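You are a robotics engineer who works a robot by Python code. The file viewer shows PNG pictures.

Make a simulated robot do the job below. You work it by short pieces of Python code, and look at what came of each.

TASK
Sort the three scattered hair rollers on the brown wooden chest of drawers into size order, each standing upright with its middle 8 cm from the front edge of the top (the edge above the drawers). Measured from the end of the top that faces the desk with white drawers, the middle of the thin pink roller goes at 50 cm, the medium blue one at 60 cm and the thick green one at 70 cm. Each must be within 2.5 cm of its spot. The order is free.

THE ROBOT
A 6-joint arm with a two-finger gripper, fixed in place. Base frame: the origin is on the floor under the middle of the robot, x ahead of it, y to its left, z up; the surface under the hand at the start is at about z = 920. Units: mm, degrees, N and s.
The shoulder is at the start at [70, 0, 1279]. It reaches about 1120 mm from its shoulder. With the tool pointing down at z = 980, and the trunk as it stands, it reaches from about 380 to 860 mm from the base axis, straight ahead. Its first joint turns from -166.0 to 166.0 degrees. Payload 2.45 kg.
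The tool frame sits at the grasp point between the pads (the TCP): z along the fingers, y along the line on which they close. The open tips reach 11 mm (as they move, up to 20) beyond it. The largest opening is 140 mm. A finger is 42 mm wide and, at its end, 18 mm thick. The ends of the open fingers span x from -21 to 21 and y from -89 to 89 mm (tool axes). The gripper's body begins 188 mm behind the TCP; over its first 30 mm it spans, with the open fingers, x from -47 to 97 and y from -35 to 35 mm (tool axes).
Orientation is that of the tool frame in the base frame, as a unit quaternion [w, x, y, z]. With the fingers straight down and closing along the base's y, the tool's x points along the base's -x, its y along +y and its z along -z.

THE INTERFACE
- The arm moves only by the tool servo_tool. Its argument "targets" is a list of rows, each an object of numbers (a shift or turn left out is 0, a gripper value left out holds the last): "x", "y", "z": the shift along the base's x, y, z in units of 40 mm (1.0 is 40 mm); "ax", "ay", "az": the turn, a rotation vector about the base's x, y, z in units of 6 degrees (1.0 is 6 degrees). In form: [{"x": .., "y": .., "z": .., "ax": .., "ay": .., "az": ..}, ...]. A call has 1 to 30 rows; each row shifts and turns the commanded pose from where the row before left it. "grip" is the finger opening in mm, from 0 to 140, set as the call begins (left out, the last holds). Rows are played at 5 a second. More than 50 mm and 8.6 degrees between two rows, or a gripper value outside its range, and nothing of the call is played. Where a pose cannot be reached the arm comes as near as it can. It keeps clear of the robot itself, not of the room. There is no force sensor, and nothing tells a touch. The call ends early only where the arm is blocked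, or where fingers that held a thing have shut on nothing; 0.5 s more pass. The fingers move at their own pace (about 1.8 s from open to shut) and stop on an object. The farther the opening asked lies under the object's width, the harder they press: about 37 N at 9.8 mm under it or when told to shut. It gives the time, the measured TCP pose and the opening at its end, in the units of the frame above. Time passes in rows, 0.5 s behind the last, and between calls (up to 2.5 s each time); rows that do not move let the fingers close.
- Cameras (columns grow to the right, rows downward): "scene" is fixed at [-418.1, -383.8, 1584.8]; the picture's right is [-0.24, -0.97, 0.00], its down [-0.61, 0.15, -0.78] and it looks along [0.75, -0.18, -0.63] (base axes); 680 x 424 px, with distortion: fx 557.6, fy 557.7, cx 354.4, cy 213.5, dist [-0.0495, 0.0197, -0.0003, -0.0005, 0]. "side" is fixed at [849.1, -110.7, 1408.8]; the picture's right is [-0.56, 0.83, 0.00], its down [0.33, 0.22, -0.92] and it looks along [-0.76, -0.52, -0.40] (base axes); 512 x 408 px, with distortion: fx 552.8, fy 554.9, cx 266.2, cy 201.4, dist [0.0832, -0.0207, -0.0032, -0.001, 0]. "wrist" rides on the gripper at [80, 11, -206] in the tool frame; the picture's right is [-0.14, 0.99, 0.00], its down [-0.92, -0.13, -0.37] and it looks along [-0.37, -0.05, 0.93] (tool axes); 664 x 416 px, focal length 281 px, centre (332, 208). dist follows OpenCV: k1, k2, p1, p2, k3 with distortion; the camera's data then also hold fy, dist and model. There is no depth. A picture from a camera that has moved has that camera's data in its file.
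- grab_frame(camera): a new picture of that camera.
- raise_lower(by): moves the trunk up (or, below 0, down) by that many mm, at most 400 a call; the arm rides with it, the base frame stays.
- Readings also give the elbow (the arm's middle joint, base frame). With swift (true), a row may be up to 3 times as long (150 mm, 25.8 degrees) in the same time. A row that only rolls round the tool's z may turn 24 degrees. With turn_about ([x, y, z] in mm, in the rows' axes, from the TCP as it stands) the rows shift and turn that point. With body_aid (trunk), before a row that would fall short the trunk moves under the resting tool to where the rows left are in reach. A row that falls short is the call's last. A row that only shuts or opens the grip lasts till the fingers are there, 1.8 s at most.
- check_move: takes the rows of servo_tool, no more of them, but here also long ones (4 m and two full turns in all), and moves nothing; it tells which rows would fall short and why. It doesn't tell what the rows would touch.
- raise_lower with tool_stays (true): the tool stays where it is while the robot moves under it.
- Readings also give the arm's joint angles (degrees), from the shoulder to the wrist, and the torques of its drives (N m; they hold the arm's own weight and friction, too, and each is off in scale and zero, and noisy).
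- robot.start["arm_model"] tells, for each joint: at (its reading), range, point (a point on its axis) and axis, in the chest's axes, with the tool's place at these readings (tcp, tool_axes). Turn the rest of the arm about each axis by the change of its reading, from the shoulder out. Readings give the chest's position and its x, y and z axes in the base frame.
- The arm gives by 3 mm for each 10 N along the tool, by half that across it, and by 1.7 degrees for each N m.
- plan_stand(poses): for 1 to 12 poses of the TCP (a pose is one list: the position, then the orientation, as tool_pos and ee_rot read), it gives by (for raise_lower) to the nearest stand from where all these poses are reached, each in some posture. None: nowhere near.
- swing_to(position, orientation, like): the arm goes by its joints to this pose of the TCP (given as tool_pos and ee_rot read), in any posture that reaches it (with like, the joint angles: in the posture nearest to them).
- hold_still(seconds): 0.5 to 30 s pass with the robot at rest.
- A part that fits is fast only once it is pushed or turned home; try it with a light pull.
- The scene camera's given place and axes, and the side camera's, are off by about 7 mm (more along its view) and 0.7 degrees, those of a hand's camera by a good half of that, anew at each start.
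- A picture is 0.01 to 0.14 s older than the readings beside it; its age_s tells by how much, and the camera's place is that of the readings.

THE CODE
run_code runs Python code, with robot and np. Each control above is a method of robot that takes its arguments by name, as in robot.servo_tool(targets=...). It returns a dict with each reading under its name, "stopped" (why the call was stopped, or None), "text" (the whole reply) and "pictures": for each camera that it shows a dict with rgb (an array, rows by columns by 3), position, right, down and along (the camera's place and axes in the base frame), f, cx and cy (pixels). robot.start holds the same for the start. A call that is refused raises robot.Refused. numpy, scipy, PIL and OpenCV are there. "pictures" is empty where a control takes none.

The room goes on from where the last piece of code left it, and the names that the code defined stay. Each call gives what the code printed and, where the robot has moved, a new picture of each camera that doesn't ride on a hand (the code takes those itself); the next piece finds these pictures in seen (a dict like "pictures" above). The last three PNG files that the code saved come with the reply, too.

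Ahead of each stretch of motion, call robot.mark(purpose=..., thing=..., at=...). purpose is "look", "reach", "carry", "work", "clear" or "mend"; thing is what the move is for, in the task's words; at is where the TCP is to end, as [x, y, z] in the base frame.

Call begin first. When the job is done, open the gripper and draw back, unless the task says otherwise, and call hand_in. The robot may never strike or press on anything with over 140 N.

Request:
begin()

```text
The code runs in /workdir/runs/start0.
time: 0.0
tool_pos: [180.6, -508.9, 1193.2]
ee_rot: [0.0, 0.0, 1.0, 0.0]
finger_gap: 140.0
joint angles: [77.8, 18.0, 0.0, 100.7, 0.0, 61.3, -77.8]
joint torques: [0.25, -19.81, 0.68, -7.53, 0.17, 0.01, 0.04]
elbow: [104.1, -162.8, 1661.0]
trunk travel left (down, up): [-89.0, 141.0]
chest position: [39.8, 0.0, 1278.7]
chest axes: [[1.0, 0.0004, 0.0], [-0.0004, 1.0, 0.0], [0.0, 0.0, 1.0]]
at 0 s; pictures: scene, side
```

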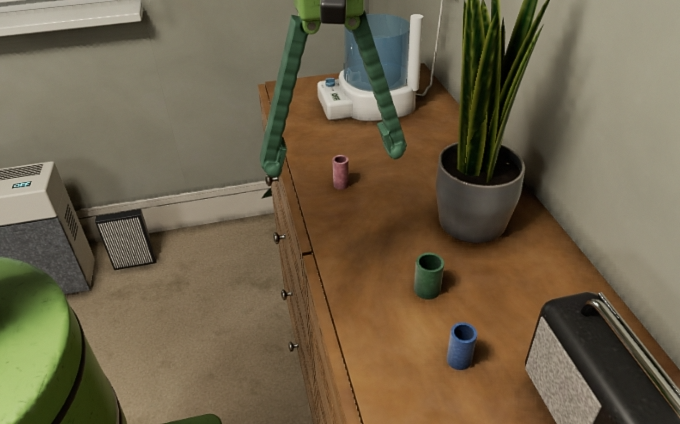

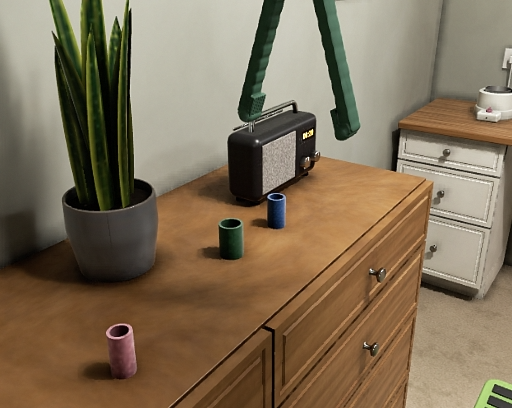

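```python
import cv2, json
from PIL import Image
print({k:v for k,v in robot.start.items() if k!='pictures'})
P={}
for c in ['scene','side','wrist']:
    r=robot.grab_frame(camera=c)
    p=r['pictures'][c]
    P[c]=p
    print(c,{k:v for k,v in p.items() if k!='rgb'})
    im=Image.fromarray(p['rgb']); im.resize((im.width*2,im.height*2),Image.LANCZOS).save(f'{c}0.png')
```

```text
{'stopped': None, 'text': 'time: 0.0\ntool_pos: [180.6, -508.9, 1193.2]\nee_rot: [0.0, 0.0, 1.0, 0.0]\nfinger_gap: 140.0\njoint angles: [77.8, 18.0, 0.0, 100.7, 0.0, 61.3, -77.8]\njoint torques: [0.25, -19.81, 0.68, -7.53, 0.17, 0.01, 0.04]\nelbow: [104.1, -162.8, 1661.0]\ntrunk travel left (down, up): [-89.0, 141.0]\nchest position: [39.8, 0.0, 1278.7]\nchest axes: [[1.0, 0.0004, 0.0], [-0.0004, 1.0, 0.0], [0.0, 0.0, 1.0]]', 'time': 0.0, 'tool_pos': [180.6, -508.9, 1193.2], 'ee_rot': [0.0, 0.0, 1.0, 0.0], 'finger_gap': 140.0, 'joint angles': [77.8, 18.0, 0.0, 100.7, 0.0, 61.3, -77.8], 'joint torques': [0.25, -19.81, 0.68, -7.53, 0.17, 0.01, 0.04], 'elbow': [104.1, -162.8, 1661.0], 'trunk travel left (down, up)': [-89.0, 141.0], 'chest position': [39.8, 0.0, 1278.7], 'chest axes': [[1.0, 0.0004, 0.0], [-0.0004, 1.0, 0.0], [0.0, 0.0, 1.0]], 'arm_model': {'at': [77.81, 18.03, 0.0, 100.71, 0.0, 61.27, -77.83], 'range': [[-164.0, 164.0], [-84.0, 118.0], [0.0, 0.0], [2.0, 147.0], [-164.0, 164.0], [-115.0, 115.0], [-172.0, 172.0]], 'point': [[30.0, 0.0, -175.0], [30.0, 0.0, 0.0], [38.2, -37.8, 118.7], [65.2, -163.1, 383.2], [92.1, -287.2, 359.2], [140.4, -511.0, 233.7], [140.4, -511.0, 163.7]], 'axis': [[0.0, 0.0, -1.0], [0.9774, 0.2112, 0.0], [0.0, 0.0, 0.0], [0.9774, 0.2112, 0.0], [0.1852, -0.8571, -0.4808], [0.9774, 0.2112, -0.0001], [-0.0001, 0.0, -1.0]], 'slides': [False, False, False, False, False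, False, False], 'tcp': [140.4, -511.0, -86.3], 'tool_axes': [[-1.0, -0.0004, 0.0001], [-0.0004, 1.0, 0.0], [-0.0001, 0.0, -1.0]]}}
scene {'position': array([-418.1, -383.8, 1584.8]), 'right': array([-0.2362, -0.9717,  0.    ]), 'down': array([-0.6128,  0.149 , -0.776 ]), 'along': array([ 0.7541, -0.1833, -0.6307]), 'f': 557.6, 'cx': 354.4, 'cy': 213.5, 'fy': 557.7, 'dist': array([-0.0495,  0.0197, -0.0003, -0.0005,  0.    ]), 'model': 'radial', 'age_s': 0.097}
side {'position': array([ 849.1, -110.7, 1408.8]), 'right': array([-0.5631,  0.8264,  0.    ]), 'down': array([ 0.3299,  0.2248, -0.9168]), 'along': array([-0.7577, -0.5163, -0.3992]), 'f': 552.8, 'cx': 266.2, 'cy': 201.4, 'fy': 554.9, 'dist': array([ 0.0832, -0.0207, -0.0032, -0.001 ,  0.    ]), 'model': 'radial', 'age_s': 0.047}
wrist {'position': array([ 100.1, -501.6, 1398.5]), 'right': array([1.369e-01, 9.906e-01, 7.000e-04]), 'down': array([ 0.921 , -0.1276,  0.3682]), 'along': array([ 0.3649, -0.0498, -0.9297]), 'f': 280.9, 'cx': 332.0, 'cy': 208.0, 'age_s': 0.053}
at 0 s; pictures: scene0.png, side0.png, wrist0.png
```

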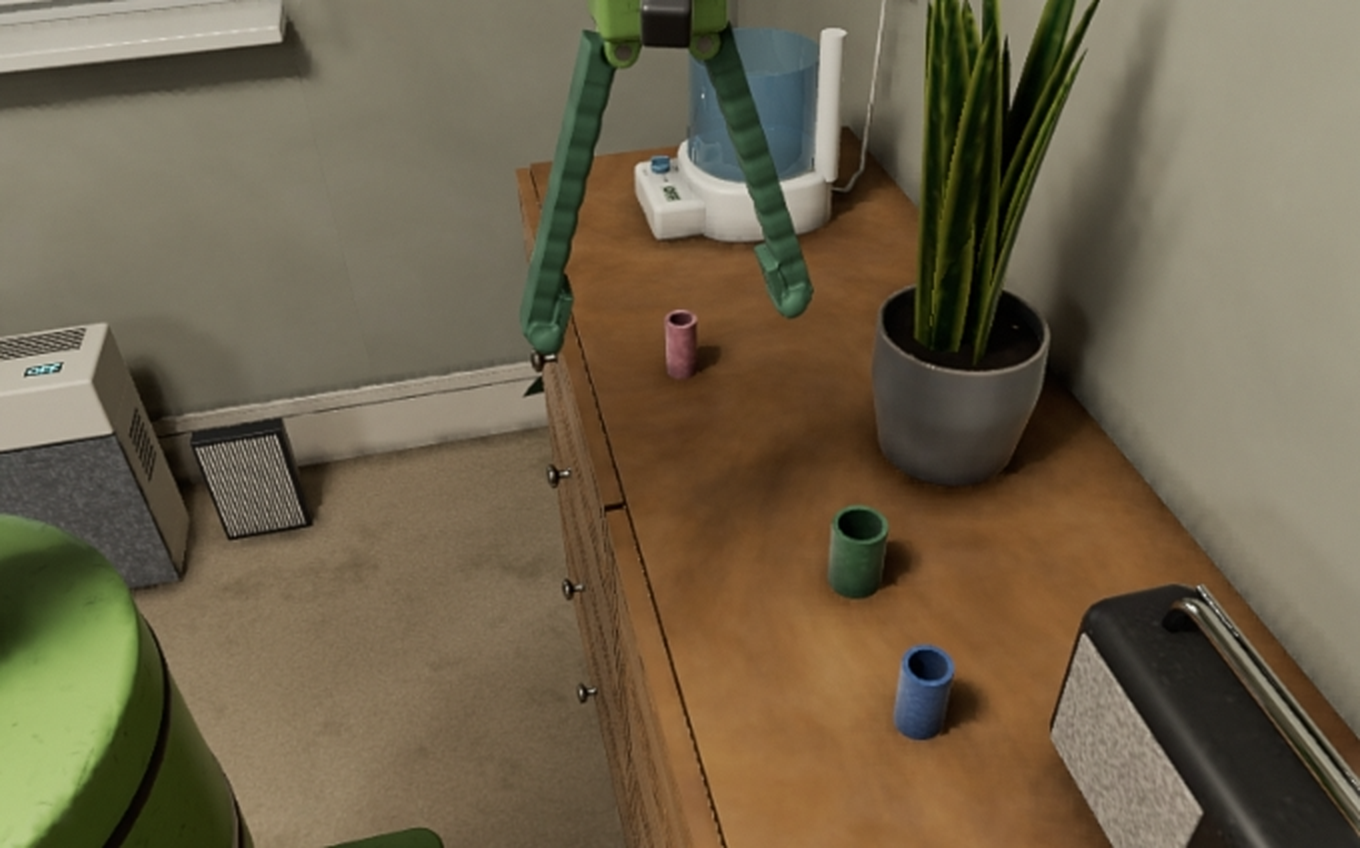

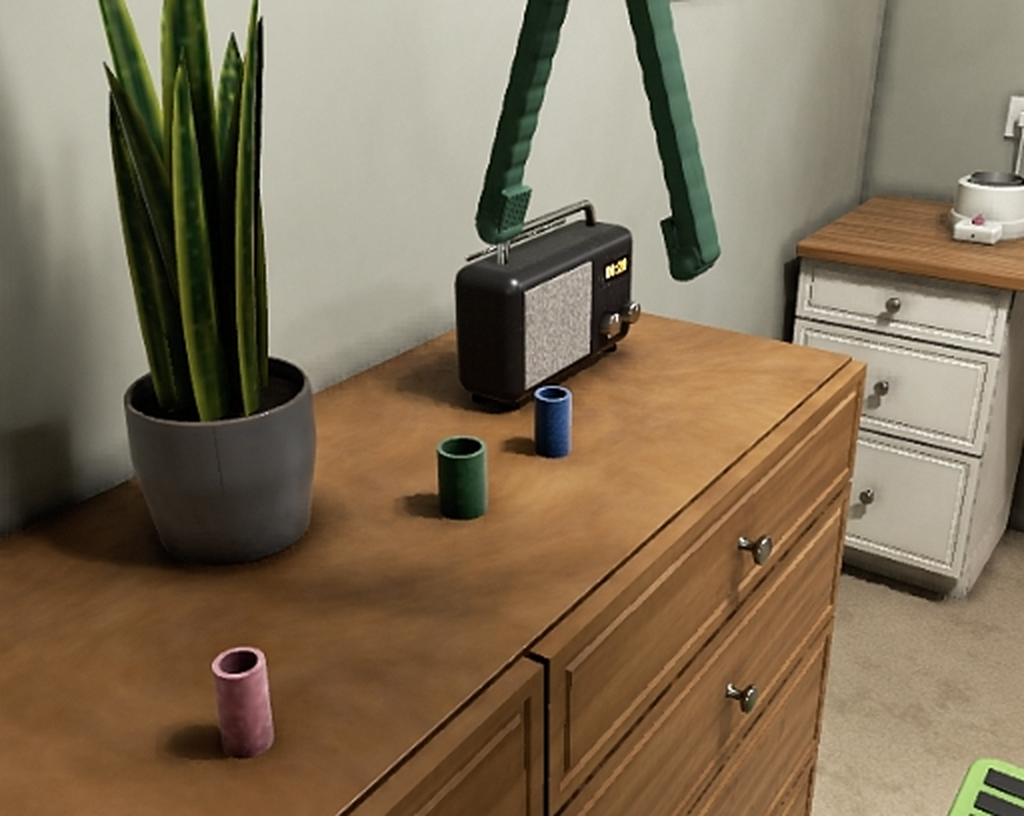

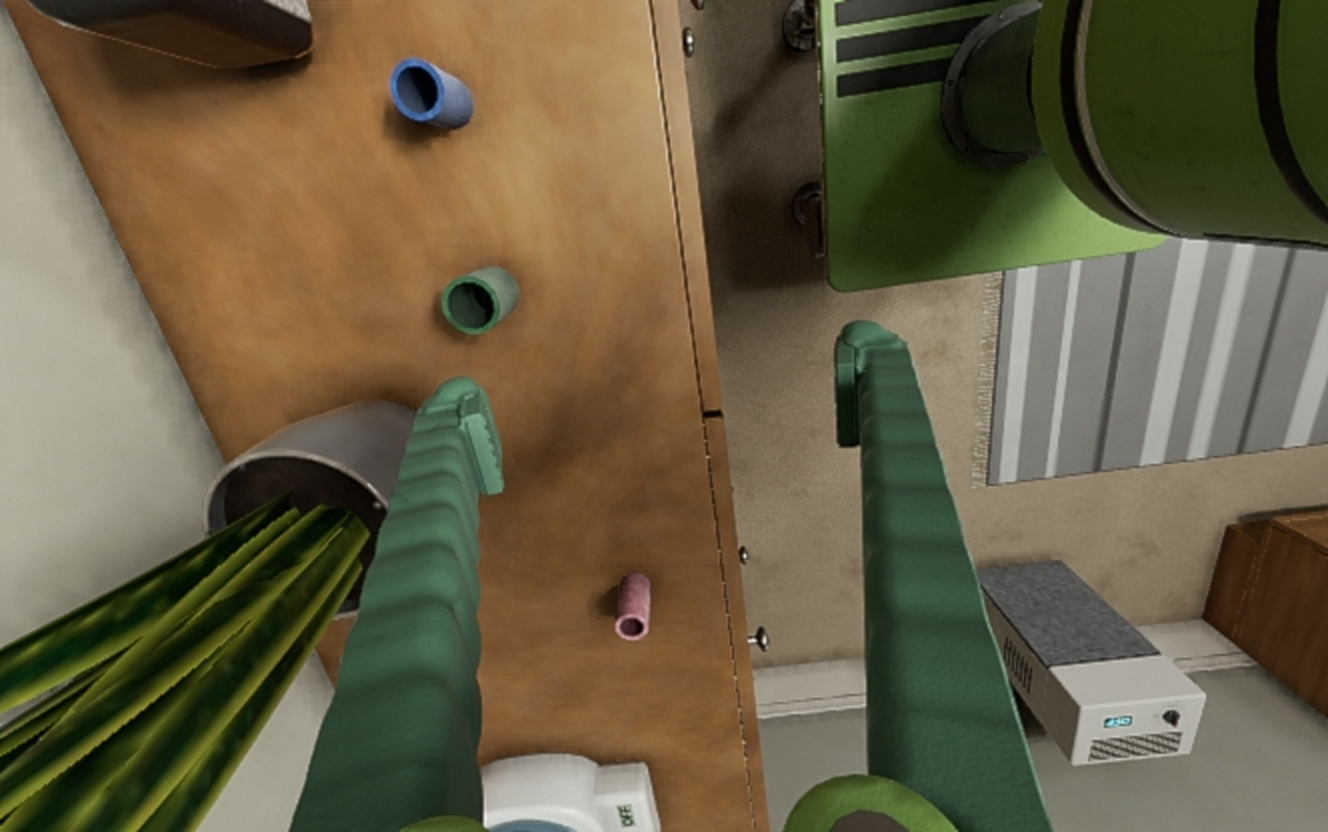

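```python
def crop(p,box,s,name=None):
    x0,y0,x1,y1=box
    im=Image.fromarray(p['rgb']).crop(box).resize(((x1-x0)*s,(y1-y0)*s),Image.BICUBIC)
    a=np.array(im).copy()
    for x in range((x0//10+1)*10,x1,10):
        X=int((x-x0+0.5)*s); cv2.line(a,(X,0),(X,8),(255,255,0),1); cv2.putText(a,str(x),(X-12,20),0,0.38,(255,255,0),1)
    for y in range((y0//10+1)*10,y1,10):
        Y=int((y-y0+0.5)*s); cv2.line(a,(0,Y),(8,Y),(255,255,0),1); cv2.putText(a,str(y),(10,Y+4),0,0.38,(255,255,0),1)
    if name: Image.fromarray(a).save(name)
    return a
def Kd(p):
    K=np.array([[p['f'],0,p['cx']],[0,p.get('fy',p['f']),p['cy']],[0,0,1.]])
    return K,np.array(p.get('dist',np.zeros(5)),float)
def Rm(p): return np.array([p['right'],p['down'],p['along']],float)
def ray(p,uv):
    K,d=Kd(p)
    n=cv2.undistortPoints(np.array([[uv]],float),K,d)[0,0]
    v=Rm(p).T@np.array([n[0],n[1],1]); return v/np.linalg.norm(v)
def onz(p,uv,z):
    v=ray(p,uv); o=np.array(p['position']); return o+v*(z-o[2])/v[2]
def proj(p,X):
    K,d=Kd(p); X=np.atleast_2d(np.array(X,float))
    c=(X-p['position'])@Rm(p).T
    return cv2.projectPoints(c,np.zeros(3),np.zeros(3),K,d)[0][:,0]
def tri(obs):
    A=np.zeros((3,3));b=np.zeros(3)
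    for p,uv in obs:
        v=ray(p,uv);M=np.eye(3)-np.outer(v,v);A+=M;b+=M@p['position']
    X=np.linalg.solve(A,b)
    return X,[np.round(proj(p,X)[0]-uv,1) for p,uv in obs]
tops={'pink':{'scene':(340.2,158.3),'side':(119.2,329.8),'wrist':(315.5,312.7)},
'green':{'scene':(429.5,261.3),'side':(230.5,222.8),'wrist':(235,152)},
'blue':{'scene':(463.5,331.3),'side':(276,196.3),'wrist':(207.7,45)}}
for k,o in tops.items():
    print(k,tri([(P[c],uv) for c,uv in o.items()]))
    for c,uv in o.items(): print('  ',c,onz(P[c],uv,983).round(1))
Image.fromarray(np.hstack([crop(P['scene'],b,8) for b in [(315,140,365,205),(405,242,455,307),(437,313,487,378)]])).save('a.png')
Image.fromarray(np.hstack([crop(P['side'],b,8) for b in [(96,318,146,383),(206,205,256,270),(251,180,301,245),(395,155,445,220)]])).save('b.png')
Image.fromarray(np.hstack([crop(P['wrist'],b,8) for b in [(291,275,341,330),(215,122,265,177),(190,20,240,75),(330,180,380,235)]])).save('c.png')
```

```text
pink (array([ 475.28710163, -580.79935541,  981.22733819]), [array([ 4.2, -0.2]), array([4.5, 2.4]), array([2. , 2.6])])
   scene [ 473.7 -572.1  983. ]
   side [ 476.5 -587.2  983. ]
   wrist [ 467.2 -583.2  983. ]
green (array([ 158.72156999, -650.52895199,  985.24770825]), [array([ 4.3, -1.3]), array([3., 1.]), array([1.9, 2.2])])
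   scene [ 159.8 -644.1  983. ]
   side [ 154.8 -660.4  983. ]
   wrist [ 155.6 -653.3  983. ]
blue (array([  18.67575307, -648.47186019,  986.72959325]), [array([ 4.1, -2.4]), array([2.1, 1. ]), array([2., 1.])])
   scene [  19.  -643.1  983. ]
   side [   9.3 -659.6  983. ]
   wrist [  16.5 -652.   983. ]
at 0 s; pictures: a.png, b.png, c.png
```

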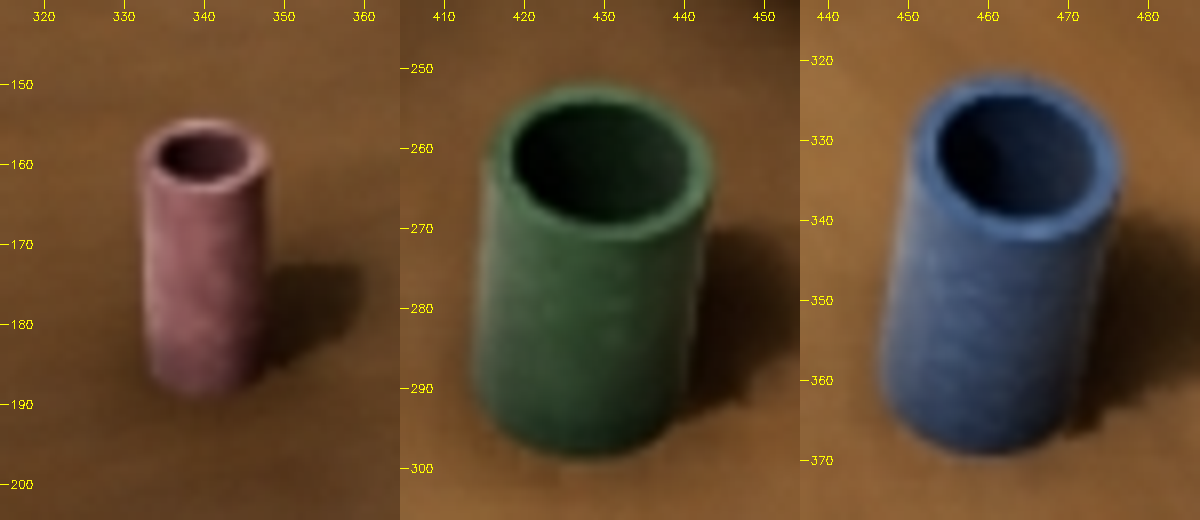

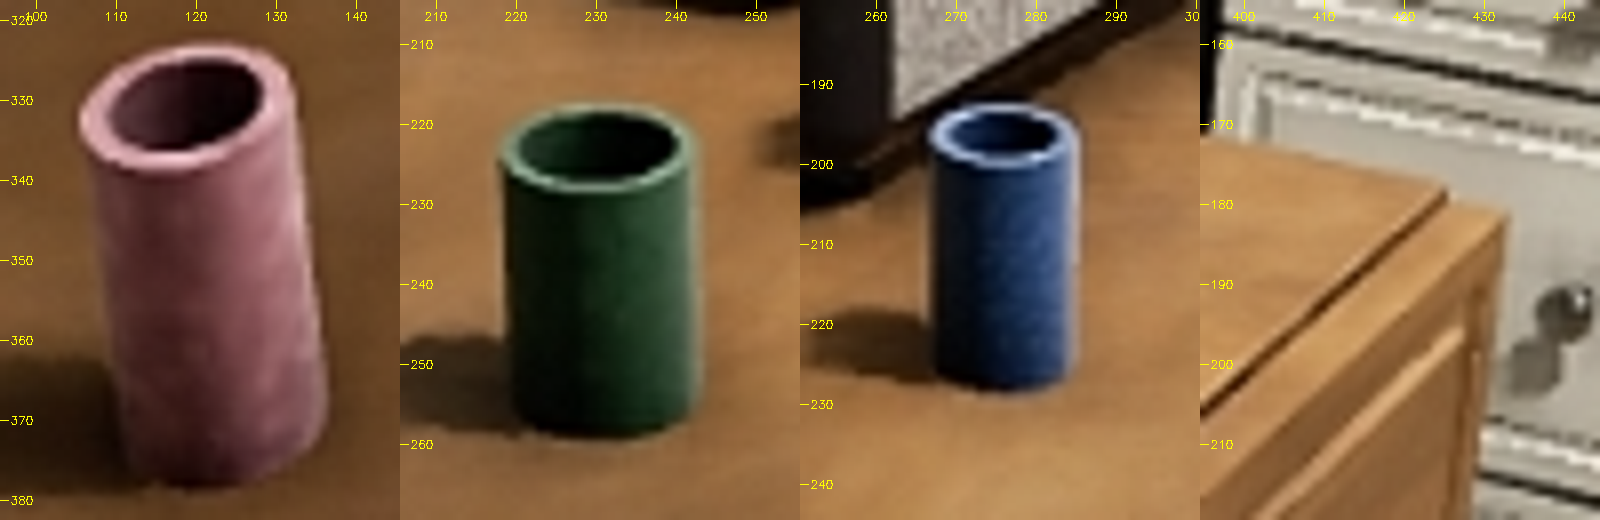

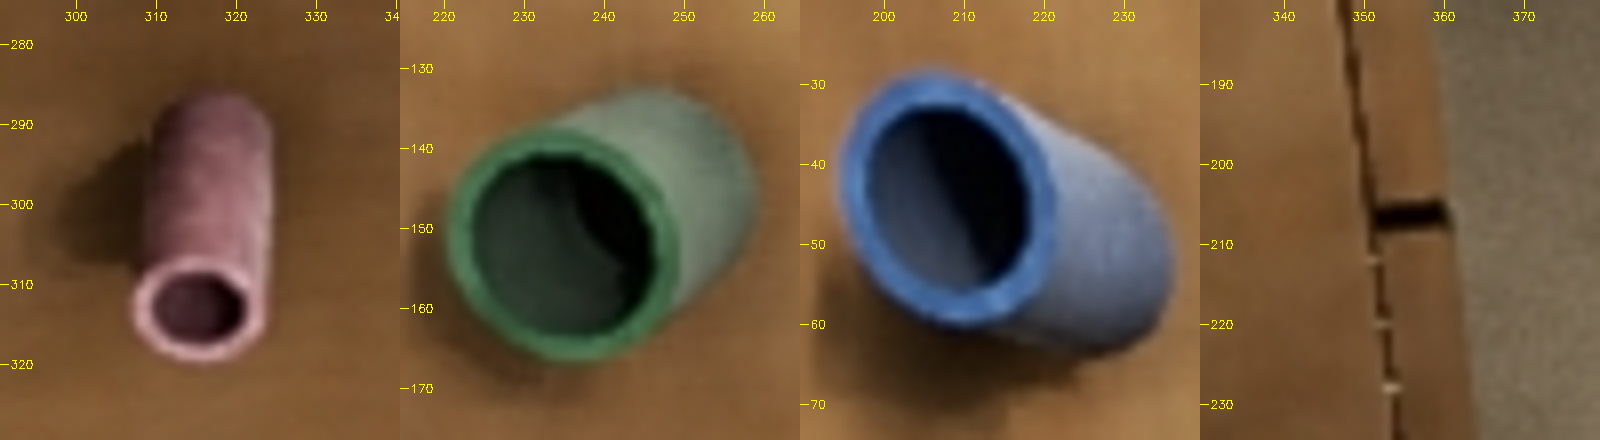

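```python
Image.fromarray(np.hstack([crop(P['scene'],b,8) for b in [(245,65,295,125),(285,225,335,285),(330,364,380,424),(400,45,450,105)]])).save('a.png')
Image.fromarray(np.hstack([crop(P['side'],b,8) for b in [(150,348,200,408),(245,300,295,360),(310,135,360,195),(355,245,405,305)]])).save('b.png')
Image.fromarray(np.hstack([crop(P['wrist'],b,8) for b in [(305,0,355,60),(345,260,395,330)[:3]+(320,),(350,356,400,416),(350,290,400,350)]])).save('c.png')
for c,uv in [('side',(425.2,178.3)),('side',(432.7,181)),('side',(263,326.5)),('side',(169,407)),('side',(322,156)),('scene',(311.5,253)),('scene',(264.5,82)),('scene',(361,423)),('scene',(423,63)),('wrist',(351,206.5)),('wrist',(325,0)),('wrist',(375,410))]:
    print(c,uv,onz(P[c],uv,920).round(1))
```

```text
side (425.2, 178.3) [-411.3 -501.9  920. ]
side (432.7, 181) [-403.8 -480.9  920. ]
side (263, 326.5) [ 299.9 -490.5  920. ]
side (169, 407) [ 491.1 -494.4  920. ]
side (322, 156) [-418.8 -790.9  920. ]
scene (311.5, 253) [ 288.5 -478.8  920. ]
scene (264.5, 82) [ 975.7 -475.   920. ]
scene (361, 423) [ -44.5 -483.5  920. ]
scene (423, 63) [ 990.7 -927.4  920. ]
wrist (351, 206.5) [ 289.8 -492.4  920. ]
wrist (325, 0) [ -27.4 -493.6  920. ]
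wrist (375, 410) [ 854.5 -494.3  920. ]
at 0 s; pictures: a.png, b.png, c.png
```

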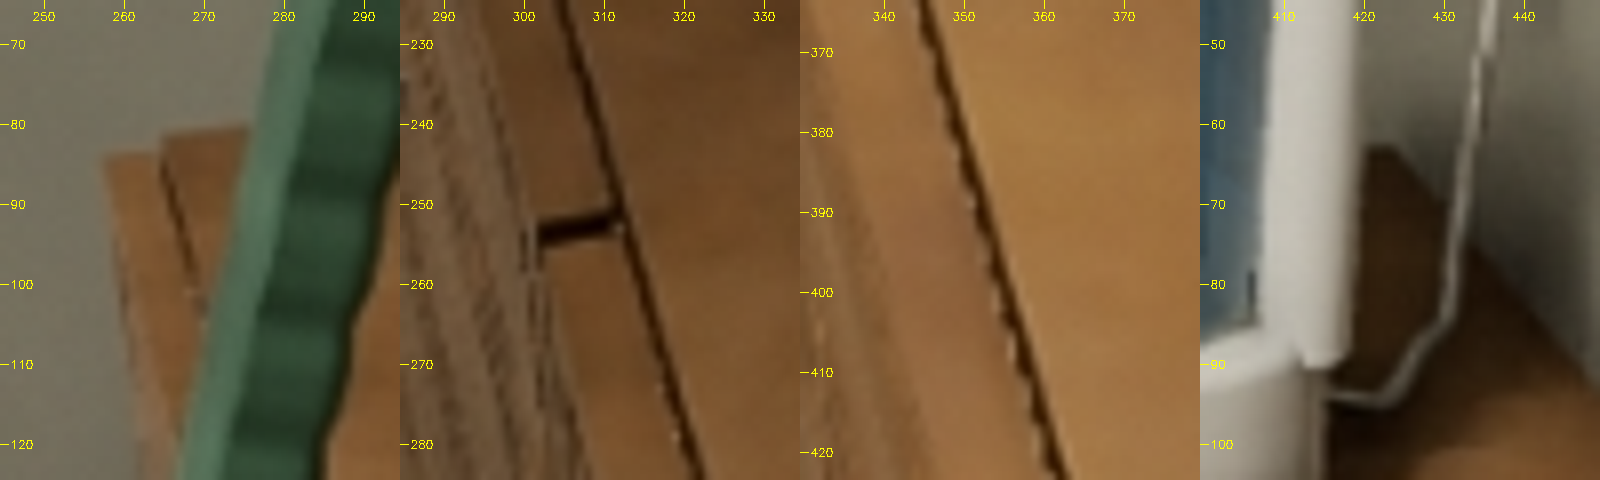

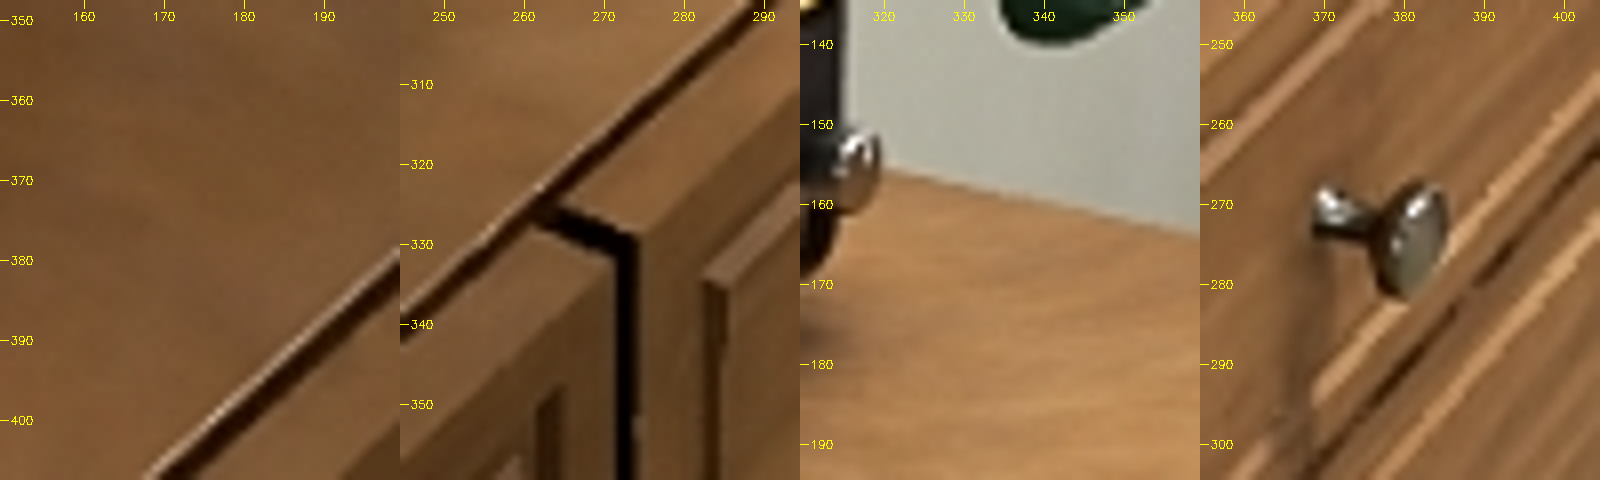

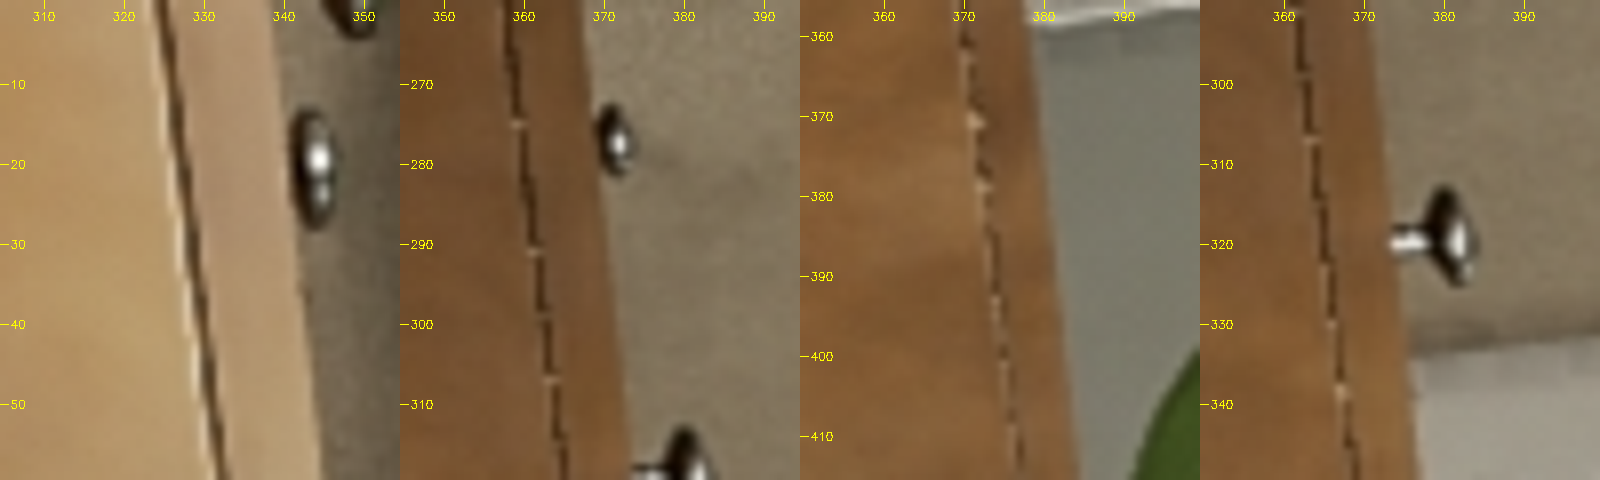

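```python
from scipy.optimize import least_squares
from scipy.spatial.transform import Rotation as Rot
def corr(p,d):
    # d: shift (camera axes), rotvec deg (camera axes)
    R=Rm(p); U,_,Vt=np.linalg.svd(R); R=U@Vt
    q=dict(p); q['position']=np.array(p['position'])+R.T@d[:3]
    R2=Rot.from_rotvec(np.radians(d[3:])).as_matrix()@R
    q['right'],q['down'],q['along']=R2; q['cx']=p['cx']-0.5; q['cy']=p['cy']-0.5
    return q
V={'scene':('scene',P['scene']),'side':('side',P['side']),'w0':('wrist',P['wrist'])}
OBS=[ # view, kind, name, uv, sigma
('scene','top','pink',(339.9,158.9)),('scene','top','green',(429.7,261.7)),('scene','top','blue',(463.6,332.0)),
('side','top','pink',(118.9,330.7)),('side','top','green',(230.3,222.7)),('side','top','blue',(275.8,196.2)),
('w0','top','pink',(315.3,312.9)),('w0','top','green',(234.9,152.2)),('w0','top','blue',(208.1,44.6)),
('scene','bot','pink',(340,189.3)),('scene','bot','green',(427,298.8)),('scene','bot','blue',(460,369.6)),
('side','bot','pink',(121,378.6)),('side','bot','green',(230,259.3)),('side','bot','blue',(276,228.7)),
('w0','bot','pink',(318,286)),('w0','bot','green',(256,138)),('w0','bot','blue',(236.2,53)),
('scene','rim','pink',(331.8,159)),('scene','rim','pink',(348,159)),('scene','rim','green',(415.7,261.5)),('scene','rim','green',(443.6,262)),('scene','rim','blue',(450.7,331)),('scene','rim','blue',(476.6,333)),
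('side','rim','pink',(105.4,333)),('side','rim','pink',(132.4,329)),('side','rim','green',(217.8,223.5)),('side','rim','green',(242.7,222)),('side','rim','blue',(266.5,196.3)),('side','rim','blue',(285.2,196)),
('w0','rim','pink',(307,313)),('w0','rim','pink',(323.7,313)),('w0','rim','green',(220.3,150)),('w0','rim','green',(249.6,154)),('w0','rim','blue',(194.4,41)),('w0','rim','blue',(221.6,47)),
('side','c0',None,(425,177.6)),('scene','c1',None,(264.6,81.3)),('scene','c2',None,(423.3,62.5)),
('side','end',None,(321,155.5)),('side','end',None,(358,163.7)),
('side','front',None,(168,406.3)),('side','front',None,(262,322.8)),('side','front',None,(395,204.8)),
('scene','front',None,(362.7,423)),('scene','front',None,(312.4,250)),('scene','front',None,(345.6,364.5)),
('w0','front',None,(324.2,1)),('w0','front',None,(331.6,58)),('w0','front',None,(350.4,206)),('w0','front',None,(363.1,307)),('w0','front',None,(376.7,414)),
('w0','gap',None,(360.3,206.2)),('scene','gap',None,(301.5,254)),('side','gap',None,(273,330.3)),
('w0','back',None,(45,86)),('w0','back',None,(100,207)),
]
cams=['scene','side','wrist']; names=['pink','green','blue']
def unpack(x):
    D={c:x[6*i:6*i+6] for i,c in enumerate(cams)}
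    z,yaw,x0,y0,L,W,gy,gz=x[18:26]
    ro={n:x[26+4*i:30+4*i] for i,n in enumerate(names)}
    e=np.array([np.cos(np.radians(yaw)),np.sin(np.radians(yaw)),0]); b=np.array([e[1],-e[0],0])
    return D,z,np.array([x0,y0,z]),e,b,L,W,gy,gz,ro
def res(x):
    D,z,c0,e,b,L,W,gy,gz,ro=unpack(x)
    C={v:corr(p,D[c]) for v,(c,p) in V.items()}
    r=[]
    for v,k,n,uv in OBS:
        p=C[v]; uv=np.array(uv,float)
        def line(A,B):
            vv=ray(p,uv); nn=np.cross(A-p['position'],B-p['position']); nn/=np.linalg.norm(nn); return nn@vv*p['f']
        if k=='top': r+=list((proj(p,[ro[n][0],ro[n][1],z+ro[n][2]])[0]-uv)/0.4)
        elif k in('bot','rim'):
            zz=z+(ro[n][2] if k=='rim' else 0); Q=onz(p,uv,zz); d=Q[:2]-ro[n][:2]; d/=np.linalg.norm(d)
            A=np.r_[ro[n][:2]+d*ro[n][3],zz]; r.append(line(A,A+np.array([-d[1],d[0],0]))/0.5)
        elif k=='c0': r+=list((proj(p,c0)[0]-uv)/0.5)
        elif k=='c1': r+=list((proj(p,c0+L*e)[0]-uv)/0.5)
        elif k=='c2': r+=list((proj(p,c0+L*e+W*b)[0]-uv)/0.8)
        elif k=='end': r.append(line(c0,c0+100*b)/0.5)
        elif k=='front': r.append(line(c0,c0+100*e)/0.5)
        elif k=='back': r.append(line(c0+W*b,c0+W*b+100*e)/3)
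        elif k=='gap': r+=list((proj(p,c0+L/2*e-gy*b+[0,0,gz])[0]-uv)/0.6)
    for c in cams:
        s=0.6 if c=='wrist' else 1
        r+=list(D[c]/(np.array([4,4,7,.4,.4,.4])*s))
    r+=[(z-920)/6,(gy-19)/5,(gz+3)/3]
    return np.array(r)
x=np.r_[np.zeros(18),920,0,-405,-492,1390,450,19,-3,472,-582,63,14,157,-652,63,21,17,-651,63,18]
def solve(x):
    s=least_squares(res,x); cov=np.linalg.inv(s.jac.T@s.jac); sd=np.sqrt(np.diag(cov))
    np.set_printoptions(suppress=True,precision=2,linewidth=160)
    print('cost',s.cost,len(s.fun)); print(s.x[:18].reshape(3,6)); print(s.x[18:26],sd[18:26]); print(s.x[26:].reshape(-1,4)); print(sd[26:].reshape(-1,4)); print(s.fun.round(1))
    return s.x
x=solve(x)
D,zT,c0,e,b,L,W,gy,gz,ro=unpack(x)
for d in (500,600,700): print(c0+d*e+80*b)
C={v:corr(p,D[c]) for v,(c,p) in V.items()}
print('pot',tri([(C['scene'],(481,163)),(C['side'],(109,194))]))
print('radio',onz(C['side'],(255,205),zT),onz(C['side'],(305,176),zT),tri([(C['scene'],(543,317)),(C['side'],(262,146))]))
```

```text
cost 8.077797730253854 93
[[ 5.1   1.44 -0.65 -0.14 -0.18 -0.42]
 [ 1.57 -0.11  3.44  0.41 -0.05  0.02]
 [ 1.63  1.47 -1.16  0.09 -0.06 -0.12]]
[ 917.43    0.12 -395.01 -492.44 1385.26  455.12   19.65   -4.57] [3.45 0.17 4.99 2.85 9.93 3.75 0.7  0.97]
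[[ 477.18 -582.62   60.58   16.14]
 [ 159.35 -653.12   61.33   21.72]
 [  17.36 -650.68   61.45   17.72]]
[[3.17 2.64 0.79 0.34]
 [2.53 2.64 0.84 0.35]
 [2.69 2.68 0.88 0.34]]
[-0.   0.5 -0.1  0.4  0.  -0.   0.1 -0.2 -0.1 -0.2 -0.  -0.   0.1  0.2  0.1  0.4 -0.1 -0.   1.  -0.4 -0.1  0.3 -0.2  0.2  0.  -0.  -0.2 -0.2 -0.2  0.   0.
 -0.2 -0.1 -0.   0.1  0.1  0.2  0.4  0.7 -0.2 -0.3 -0.1  0.1 -0.1 -0.2  0.7  0.2 -0.6 -0.5  0.1  1.   0.7 -0.1  0.9 -0.3 -0.5  0.  -0.5 -0.2  0.3 -0.1 -0.4
 -0.3 -0.4  0.8 -0.7  0.5 -0.5 -0.3  0.  -0.3  0.2  1.3  0.4 -0.1 -0.4 -0.4 -1.1  0.4 -0.   0.5  1.  -0.1  0.   0.7  0.6 -0.3  0.4 -0.2 -0.5 -0.4  0.1 -0.5]
[ 105.16 -571.35  917.43]
[ 205.16 -571.14  917.43]
[ 305.16 -570.92  917.43]
pot (array([ 299.48, -791.78, 1049.26]), [array([-0.1,  0.1]), array([-0.1, -0.1])])
radio [ -36.55 -738.91  917.43] [-243.96 -736.75  917.43] (array([ -39.3 , -722.71, 1052.32]), [array([-0.3,  0.4]), array([-0.2, -0.2])])
at 0 s; pictures: none, as the robot has not moved
```

```python
r=robot.grab_frame(camera='wrist'); print(r['text']); print(r['pictures']['wrist']['position'])
cur=np.array(robot.start['tool_pos'])
tour=[(159,-653,1030),(159,-653,955),(159,-653,985),(305,-570,985),(305,-570,955),(305,-570,1030),(477,-583,1030),(477,-583,955),(477,-583,1050),(105,-570,1050),(105,-570,955),(105,-570,1030),(17,-651,1030),(17,-651,955),(17,-651,1050),(205,-570,1050),(205,-570,955),(205,-540,1150)]
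rows=[];q=cur
for t in tour:
    d=(np.array(t)-q)/40; rows.append(dict(x=d[0],y=d[1],z=d[2])); q=np.array(t)
print(robot.check_move(targets=rows)['text'])
for uv in [(437,163),(524,168),(480,186)]: 
    Q=onz(C['scene'],uv,1049); print(Q,np.linalg.norm(Q[:2]-[299.5,-791.8]))
for uv in [(155,27),(110,33)]: print('radio',onz(C['w0'],uv,930))
```

```text
taken
[ 100.1 -501.6 1398.5]
every row is in reach
[ 318.85 -718.8  1049.  ] 75.52074027943208
[ 268.1 -857.3 1049. ] 72.6393298028479
[ 238.65 -762.91 1049.  ] 67.36431820888208
radio [ -24.2  -736.76  930.  ]
radio [ -26.03 -803.68  930.  ]
at 0 s; pictures: scene, side
```

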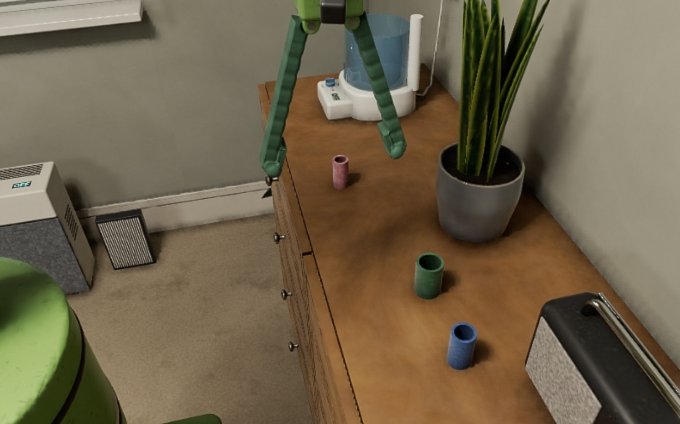

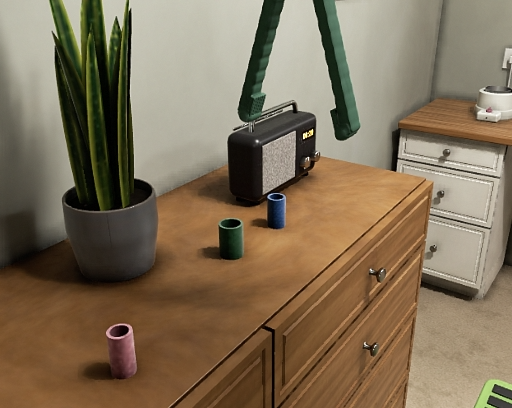

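```python
cmd=np.array([180.4,-510.5,1192.8])
def path(pts,step=32,rad=35):
    """rounded polyline from cmd through pts, eased at both ends"""
    W=[cmd.copy()]+[np.array(p,float) for p in pts]
    S=[W[0]]
    for i in range(1,len(W)-1):
        a,m,c=W[i-1],W[i],W[i+1]
        la,lc=np.linalg.norm(m-a),np.linalg.norm(c-m)
        A=m+(a-m)/la*min(rad,la*0.5); B=m+(c-m)/lc*min(rad,lc*0.5)
        for t in np.linspace(0,1,12): S.append((1-t)**2*A+2*t*(1-t)*m+t*t*B)
    S.append(W[-1]); S=np.array(S)
    s=np.r_[0,np.cumsum(np.linalg.norm(np.diff(S,axis=0),axis=1))]
    n=int(min(29,max(4,np.ceil(s[-1]*1.5/step))))
    t=np.arange(1,n+1)/n; u=(3*t*t-2*t**3)*s[-1]
    return np.stack([np.interp(u,s,S[:,k]) for k in range(3)],1)
def go(pts,grip=None,step=32,rad=35):
    global cmd,last
    Q=path(pts,step,rad); d=np.diff(np.vstack([cmd,Q]),axis=0)/40
    kw={} if grip is None else {'grip':grip}
    last=robot.servo_tool(targets=[dict(x=float(a),y=float(b_),z=float(c)) for a,b_,c in d],**kw)
    cmd=Q[-1].copy()
    print('cmd',cmd,'stopped',last['stopped']); print(last['text'])
    return last
def grip(g):
    global last
    last=robot.servo_tool(targets=[dict(x=0)],grip=g); print(last['text']); return last
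def snap(c,name=None):
    p=robot.grab_frame(camera=c)['pictures'][c]
    if name:
        im=Image.fromarray(p['rgb']); im.resize((im.width*2,im.height*2),Image.LANCZOS).save(name)
    return p
robot.mark(purpose='reach',thing='thick green hair roller',at=[159,-653,955])
go([(159.3,-653,1080),(159.3,-653,1025)],grip=85,rad=60)
w1=snap('wrist','w.png'); print(w1['position'])
print(proj(corr(w1,D['wrist']),[[ro[n][0],ro[n][1],zT+ro[n][2]] for n in names]))
```

```text
cmd [ 159.3 -653.  1025. ] stopped None
time: 2.7
tool_pos: [158.8, -653.9, 1023.8]
ee_rot: [0.001, -0.002, 1.0, 0.002]
finger_gap: 84.9
joint angles: [82.2, 46.2, 0.0, 79.9, 0.0, 54.1, -82.3]
joint torques: [0.6, -30.02, 0.86, -7.04, 0.13, -0.05, -0.01]
elbow: [113.2, -324.9, 1536.9]
joints allow a turn about the tool's z of: [250.0, -90.0]
trunk travel left (down, up): [-89.0, 141.0]
chest position: [39.8, 0.0, 1278.7]
chest axes: [[1.0, 0.0, 0.0], [0.0, 1.0, 0.0], [0.0, 0.0, 1.0]]
[  78.2 -645.8 1229.5]
[[416.5  403.78]
 [332.69 187.65]
 [310.4    9.18]]
at 3 s; pictures: scene, side, w.png
```

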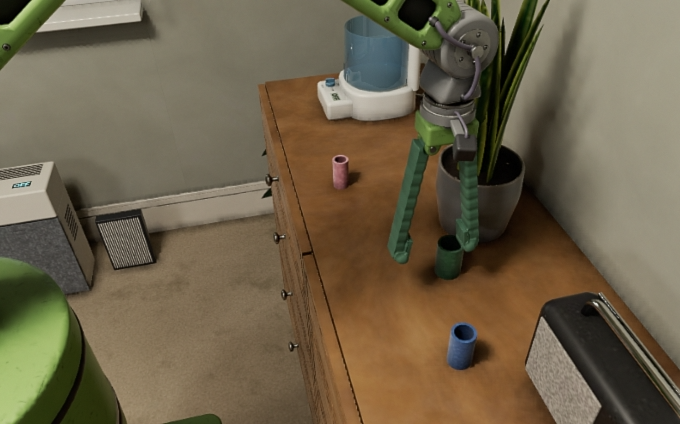

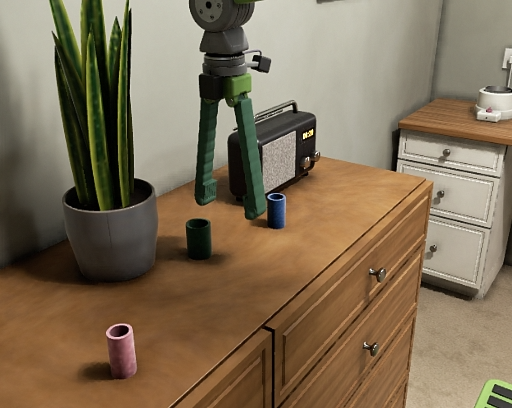

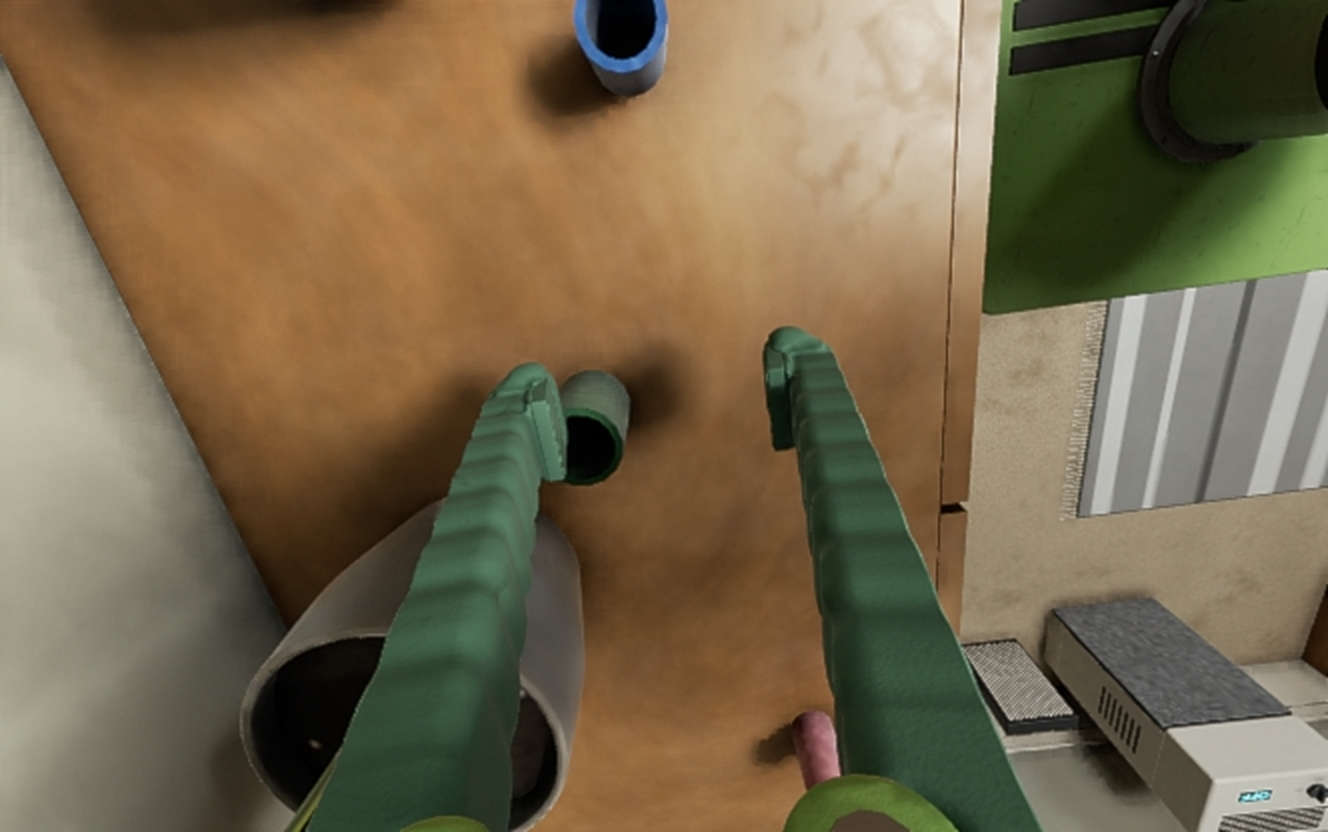

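```python
s1=snap('scene'); d1=snap('side'); w1b=snap('wrist')
Image.fromarray(np.hstack([crop(s1,(425,225,475,290),8),crop(d1,(174,205,224,270),8),crop(w1b,(270,180,320,245),8),crop(w1,(270,180,320,245),8)])).save('a.png')
Image.fromarray(np.hstack([crop(w1b,(280,0,340,55),8),crop(w1b,(455,228,505,283),8),crop(w1b,(460,0,510,55),8),crop(w1b,(385,345,425,400),8)])).save('b.png')
```

```text
at 3 s; pictures: a.png, b.png
```

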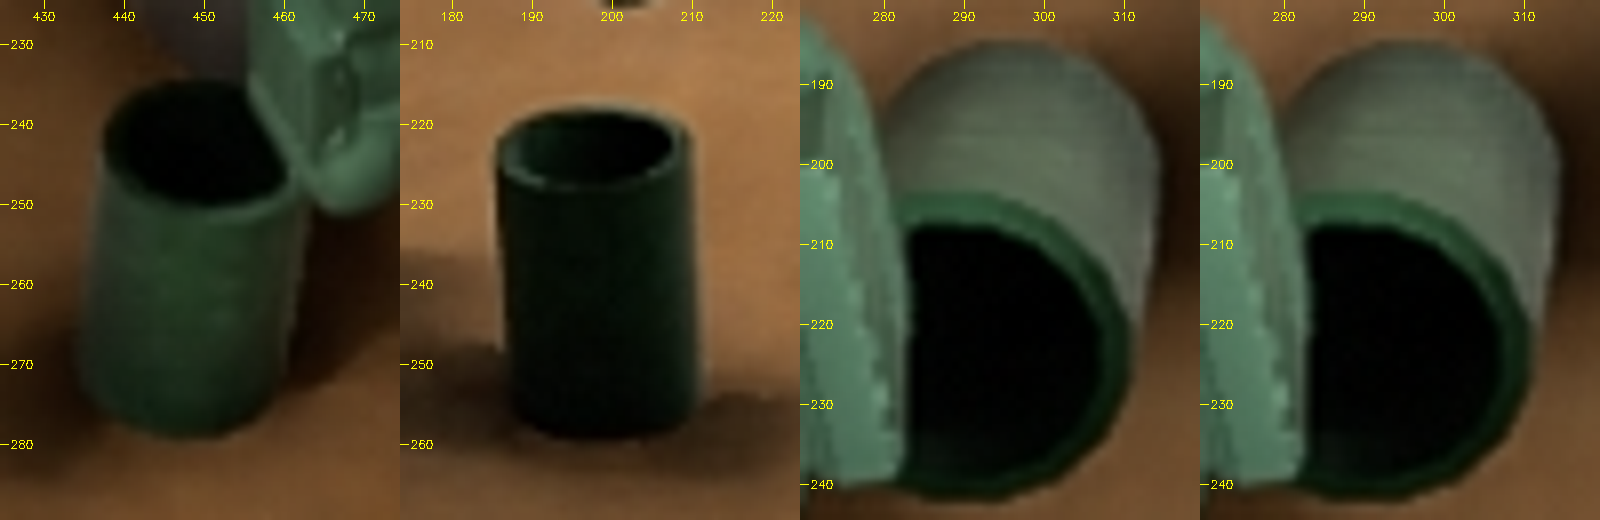

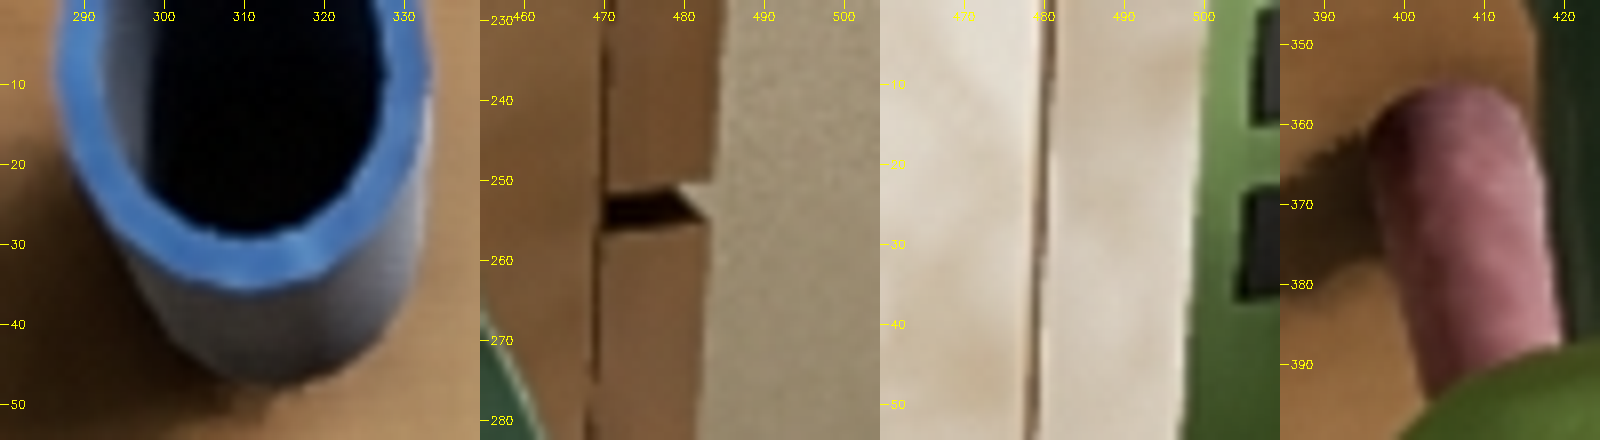

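```python
V['w1']=('wrist',w1b)
names.append('green2')
OBS+=[('scene','top','green2',(450,242.4)),('side','top','green2',(197.7,223)),('w1','top','green2',(291.4,222.8)),
('scene','bot','green2',(448,279.3)),('side','bot','green2',(199,259.6)),('w1','bot','green2',(296,184.4)),('w1','bot','green2',(314.6,201)),
('w1','rim','green2',(289,203.4)),('w1','rim','green2',(311,224)),('w1','rim','green2',(291,242.2)),
('w1','rim','blue',(310,35.8)),('w1','rim','blue',(286.4,8)),('w1','rim','blue',(333.4,9)),('w1','bot','blue',(313,47.8)),('w1','bot','pink',(407,354.7)),
('w1','gap',None,(483.3,252.7)),('w1','front',None,(479.7,5)),('w1','front',None,(477.8,50)),('w1','front',None,(469.2,240)),('w1','front',None,(467.6,280))]
x=solve(np.r_[x,193,-690,61,21.7])
D,zT,c0,e,b,L,W,gy,gz,ro=unpack(x)
for d in (500,600,700): print(c0+d*e+80*b)
C={v:corr(p,D[c]) for v,(c,p) in V.items()}
for uv in [(120,358),(140,326),(190,316),(262,332),(287,375),(265,412)]:
    Q=onz(C['w1'],uv,1049); print('pot rim',Q,np.linalg.norm(Q[:2]-[299.5,-791.8]))
Image.fromarray(np.hstack([crop(P['scene'],(420,0,560,200),4),crop(P['side'],(30,0,170,200),4),crop(d1,(110,0,290,200),4)])).save('a.png')
crop(P['wrist'],(0,200,240,416),4,'b.png');
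```

```text
cost 18.61180910838683 117
[[ 5.85  3.63 -5.49 -0.13 -0.11 -0.63]
 [ 1.96  1.01 -2.69  0.44 -0.11 -0.04]
 [ 1.17  2.24 -3.18 -0.1  -0.22 -0.32]]
[ 913.88    0.03 -400.48 -490.34 1397.06  458.16   20.36   -3.75] [2.75 0.13 4.01 2.42 6.94 2.88 0.55 0.8 ]
[[ 478.43 -582.65   61.45   16.19]
 [ 158.01 -653.12   62.1    21.86]
 [  14.86 -650.39   62.29   17.92]
 [ 190.79 -699.67   62.5    21.13]]
[[2.48 2.26 0.64 0.33]
 [2.28 2.1  0.73 0.33]
 [2.26 2.08 0.73 0.22]
 [2.25 2.08 0.73 0.31]]
[-0.1  0.2  0.  -0.   0.2 -0.2  0.1 -0.1 -0.2 -0.1 -0.  -0.1  0.1 -0.1  0.2 -0.1  0.4 -0.1  0.9 -0.3 -0.4  0.  -0.5 -0.  -0.2 -0.  -0.4 -0.2 -0.1  0.1 -0.1
 -0.2 -0.4  0.   0.3  0.1  0.3  0.3  0.6 -0.2 -0.2  0.1  0.   0.1 -0.5  0.6  0.2 -0.4 -0.3  0.   0.4  0.7 -0.1  1.  -0.2 -0.5  0.  -0.6 -0.3 -0.4 -0.7 -0.8
 -0.6 -0.5  0.9 -0.7  0.  -0.9 -0.4 -0.1 -0.3  0.2 -0.8  1.3  0.6 -0.8 -1.8  0.8  0.2 -0.1  0.8 -0.1  0.1 -1.4  0.9  0.4  0.1  0.5 -0.5 -0.3 -0.4 -0.4  0.6
  0.5  0.6  0.3  1.5  0.9 -0.8 -0.3 -0.3 -1.6  0.5  0.3 -0.4  1.1 -0.3 -0.1  0.5  0.9 -0.8 -0.4 -0.9 -1.3 -1.   0.3 -0.3]
[  99.56 -570.1   913.88]
[ 199.56 -570.06  913.88]
[ 299.56 -570.01  913.88]
pot rim [ 266.81 -858.94 1049.  ] 74.67482365391476
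pot rim [ 234.51 -827.45 1049.  ] 74.12605180798751
pot rim [ 230.38 -782.71 1049.  ] 69.71606976594312
pot rim [ 256.   -727.87 1049.  ] 77.32302535667485
pot rim [ 309.76 -716.96 1049.  ] 75.53590209756838
pot rim [ 356.88 -748.47 1049.  ] 71.9026819831651
at 3 s; pictures: a.png, b.png
```

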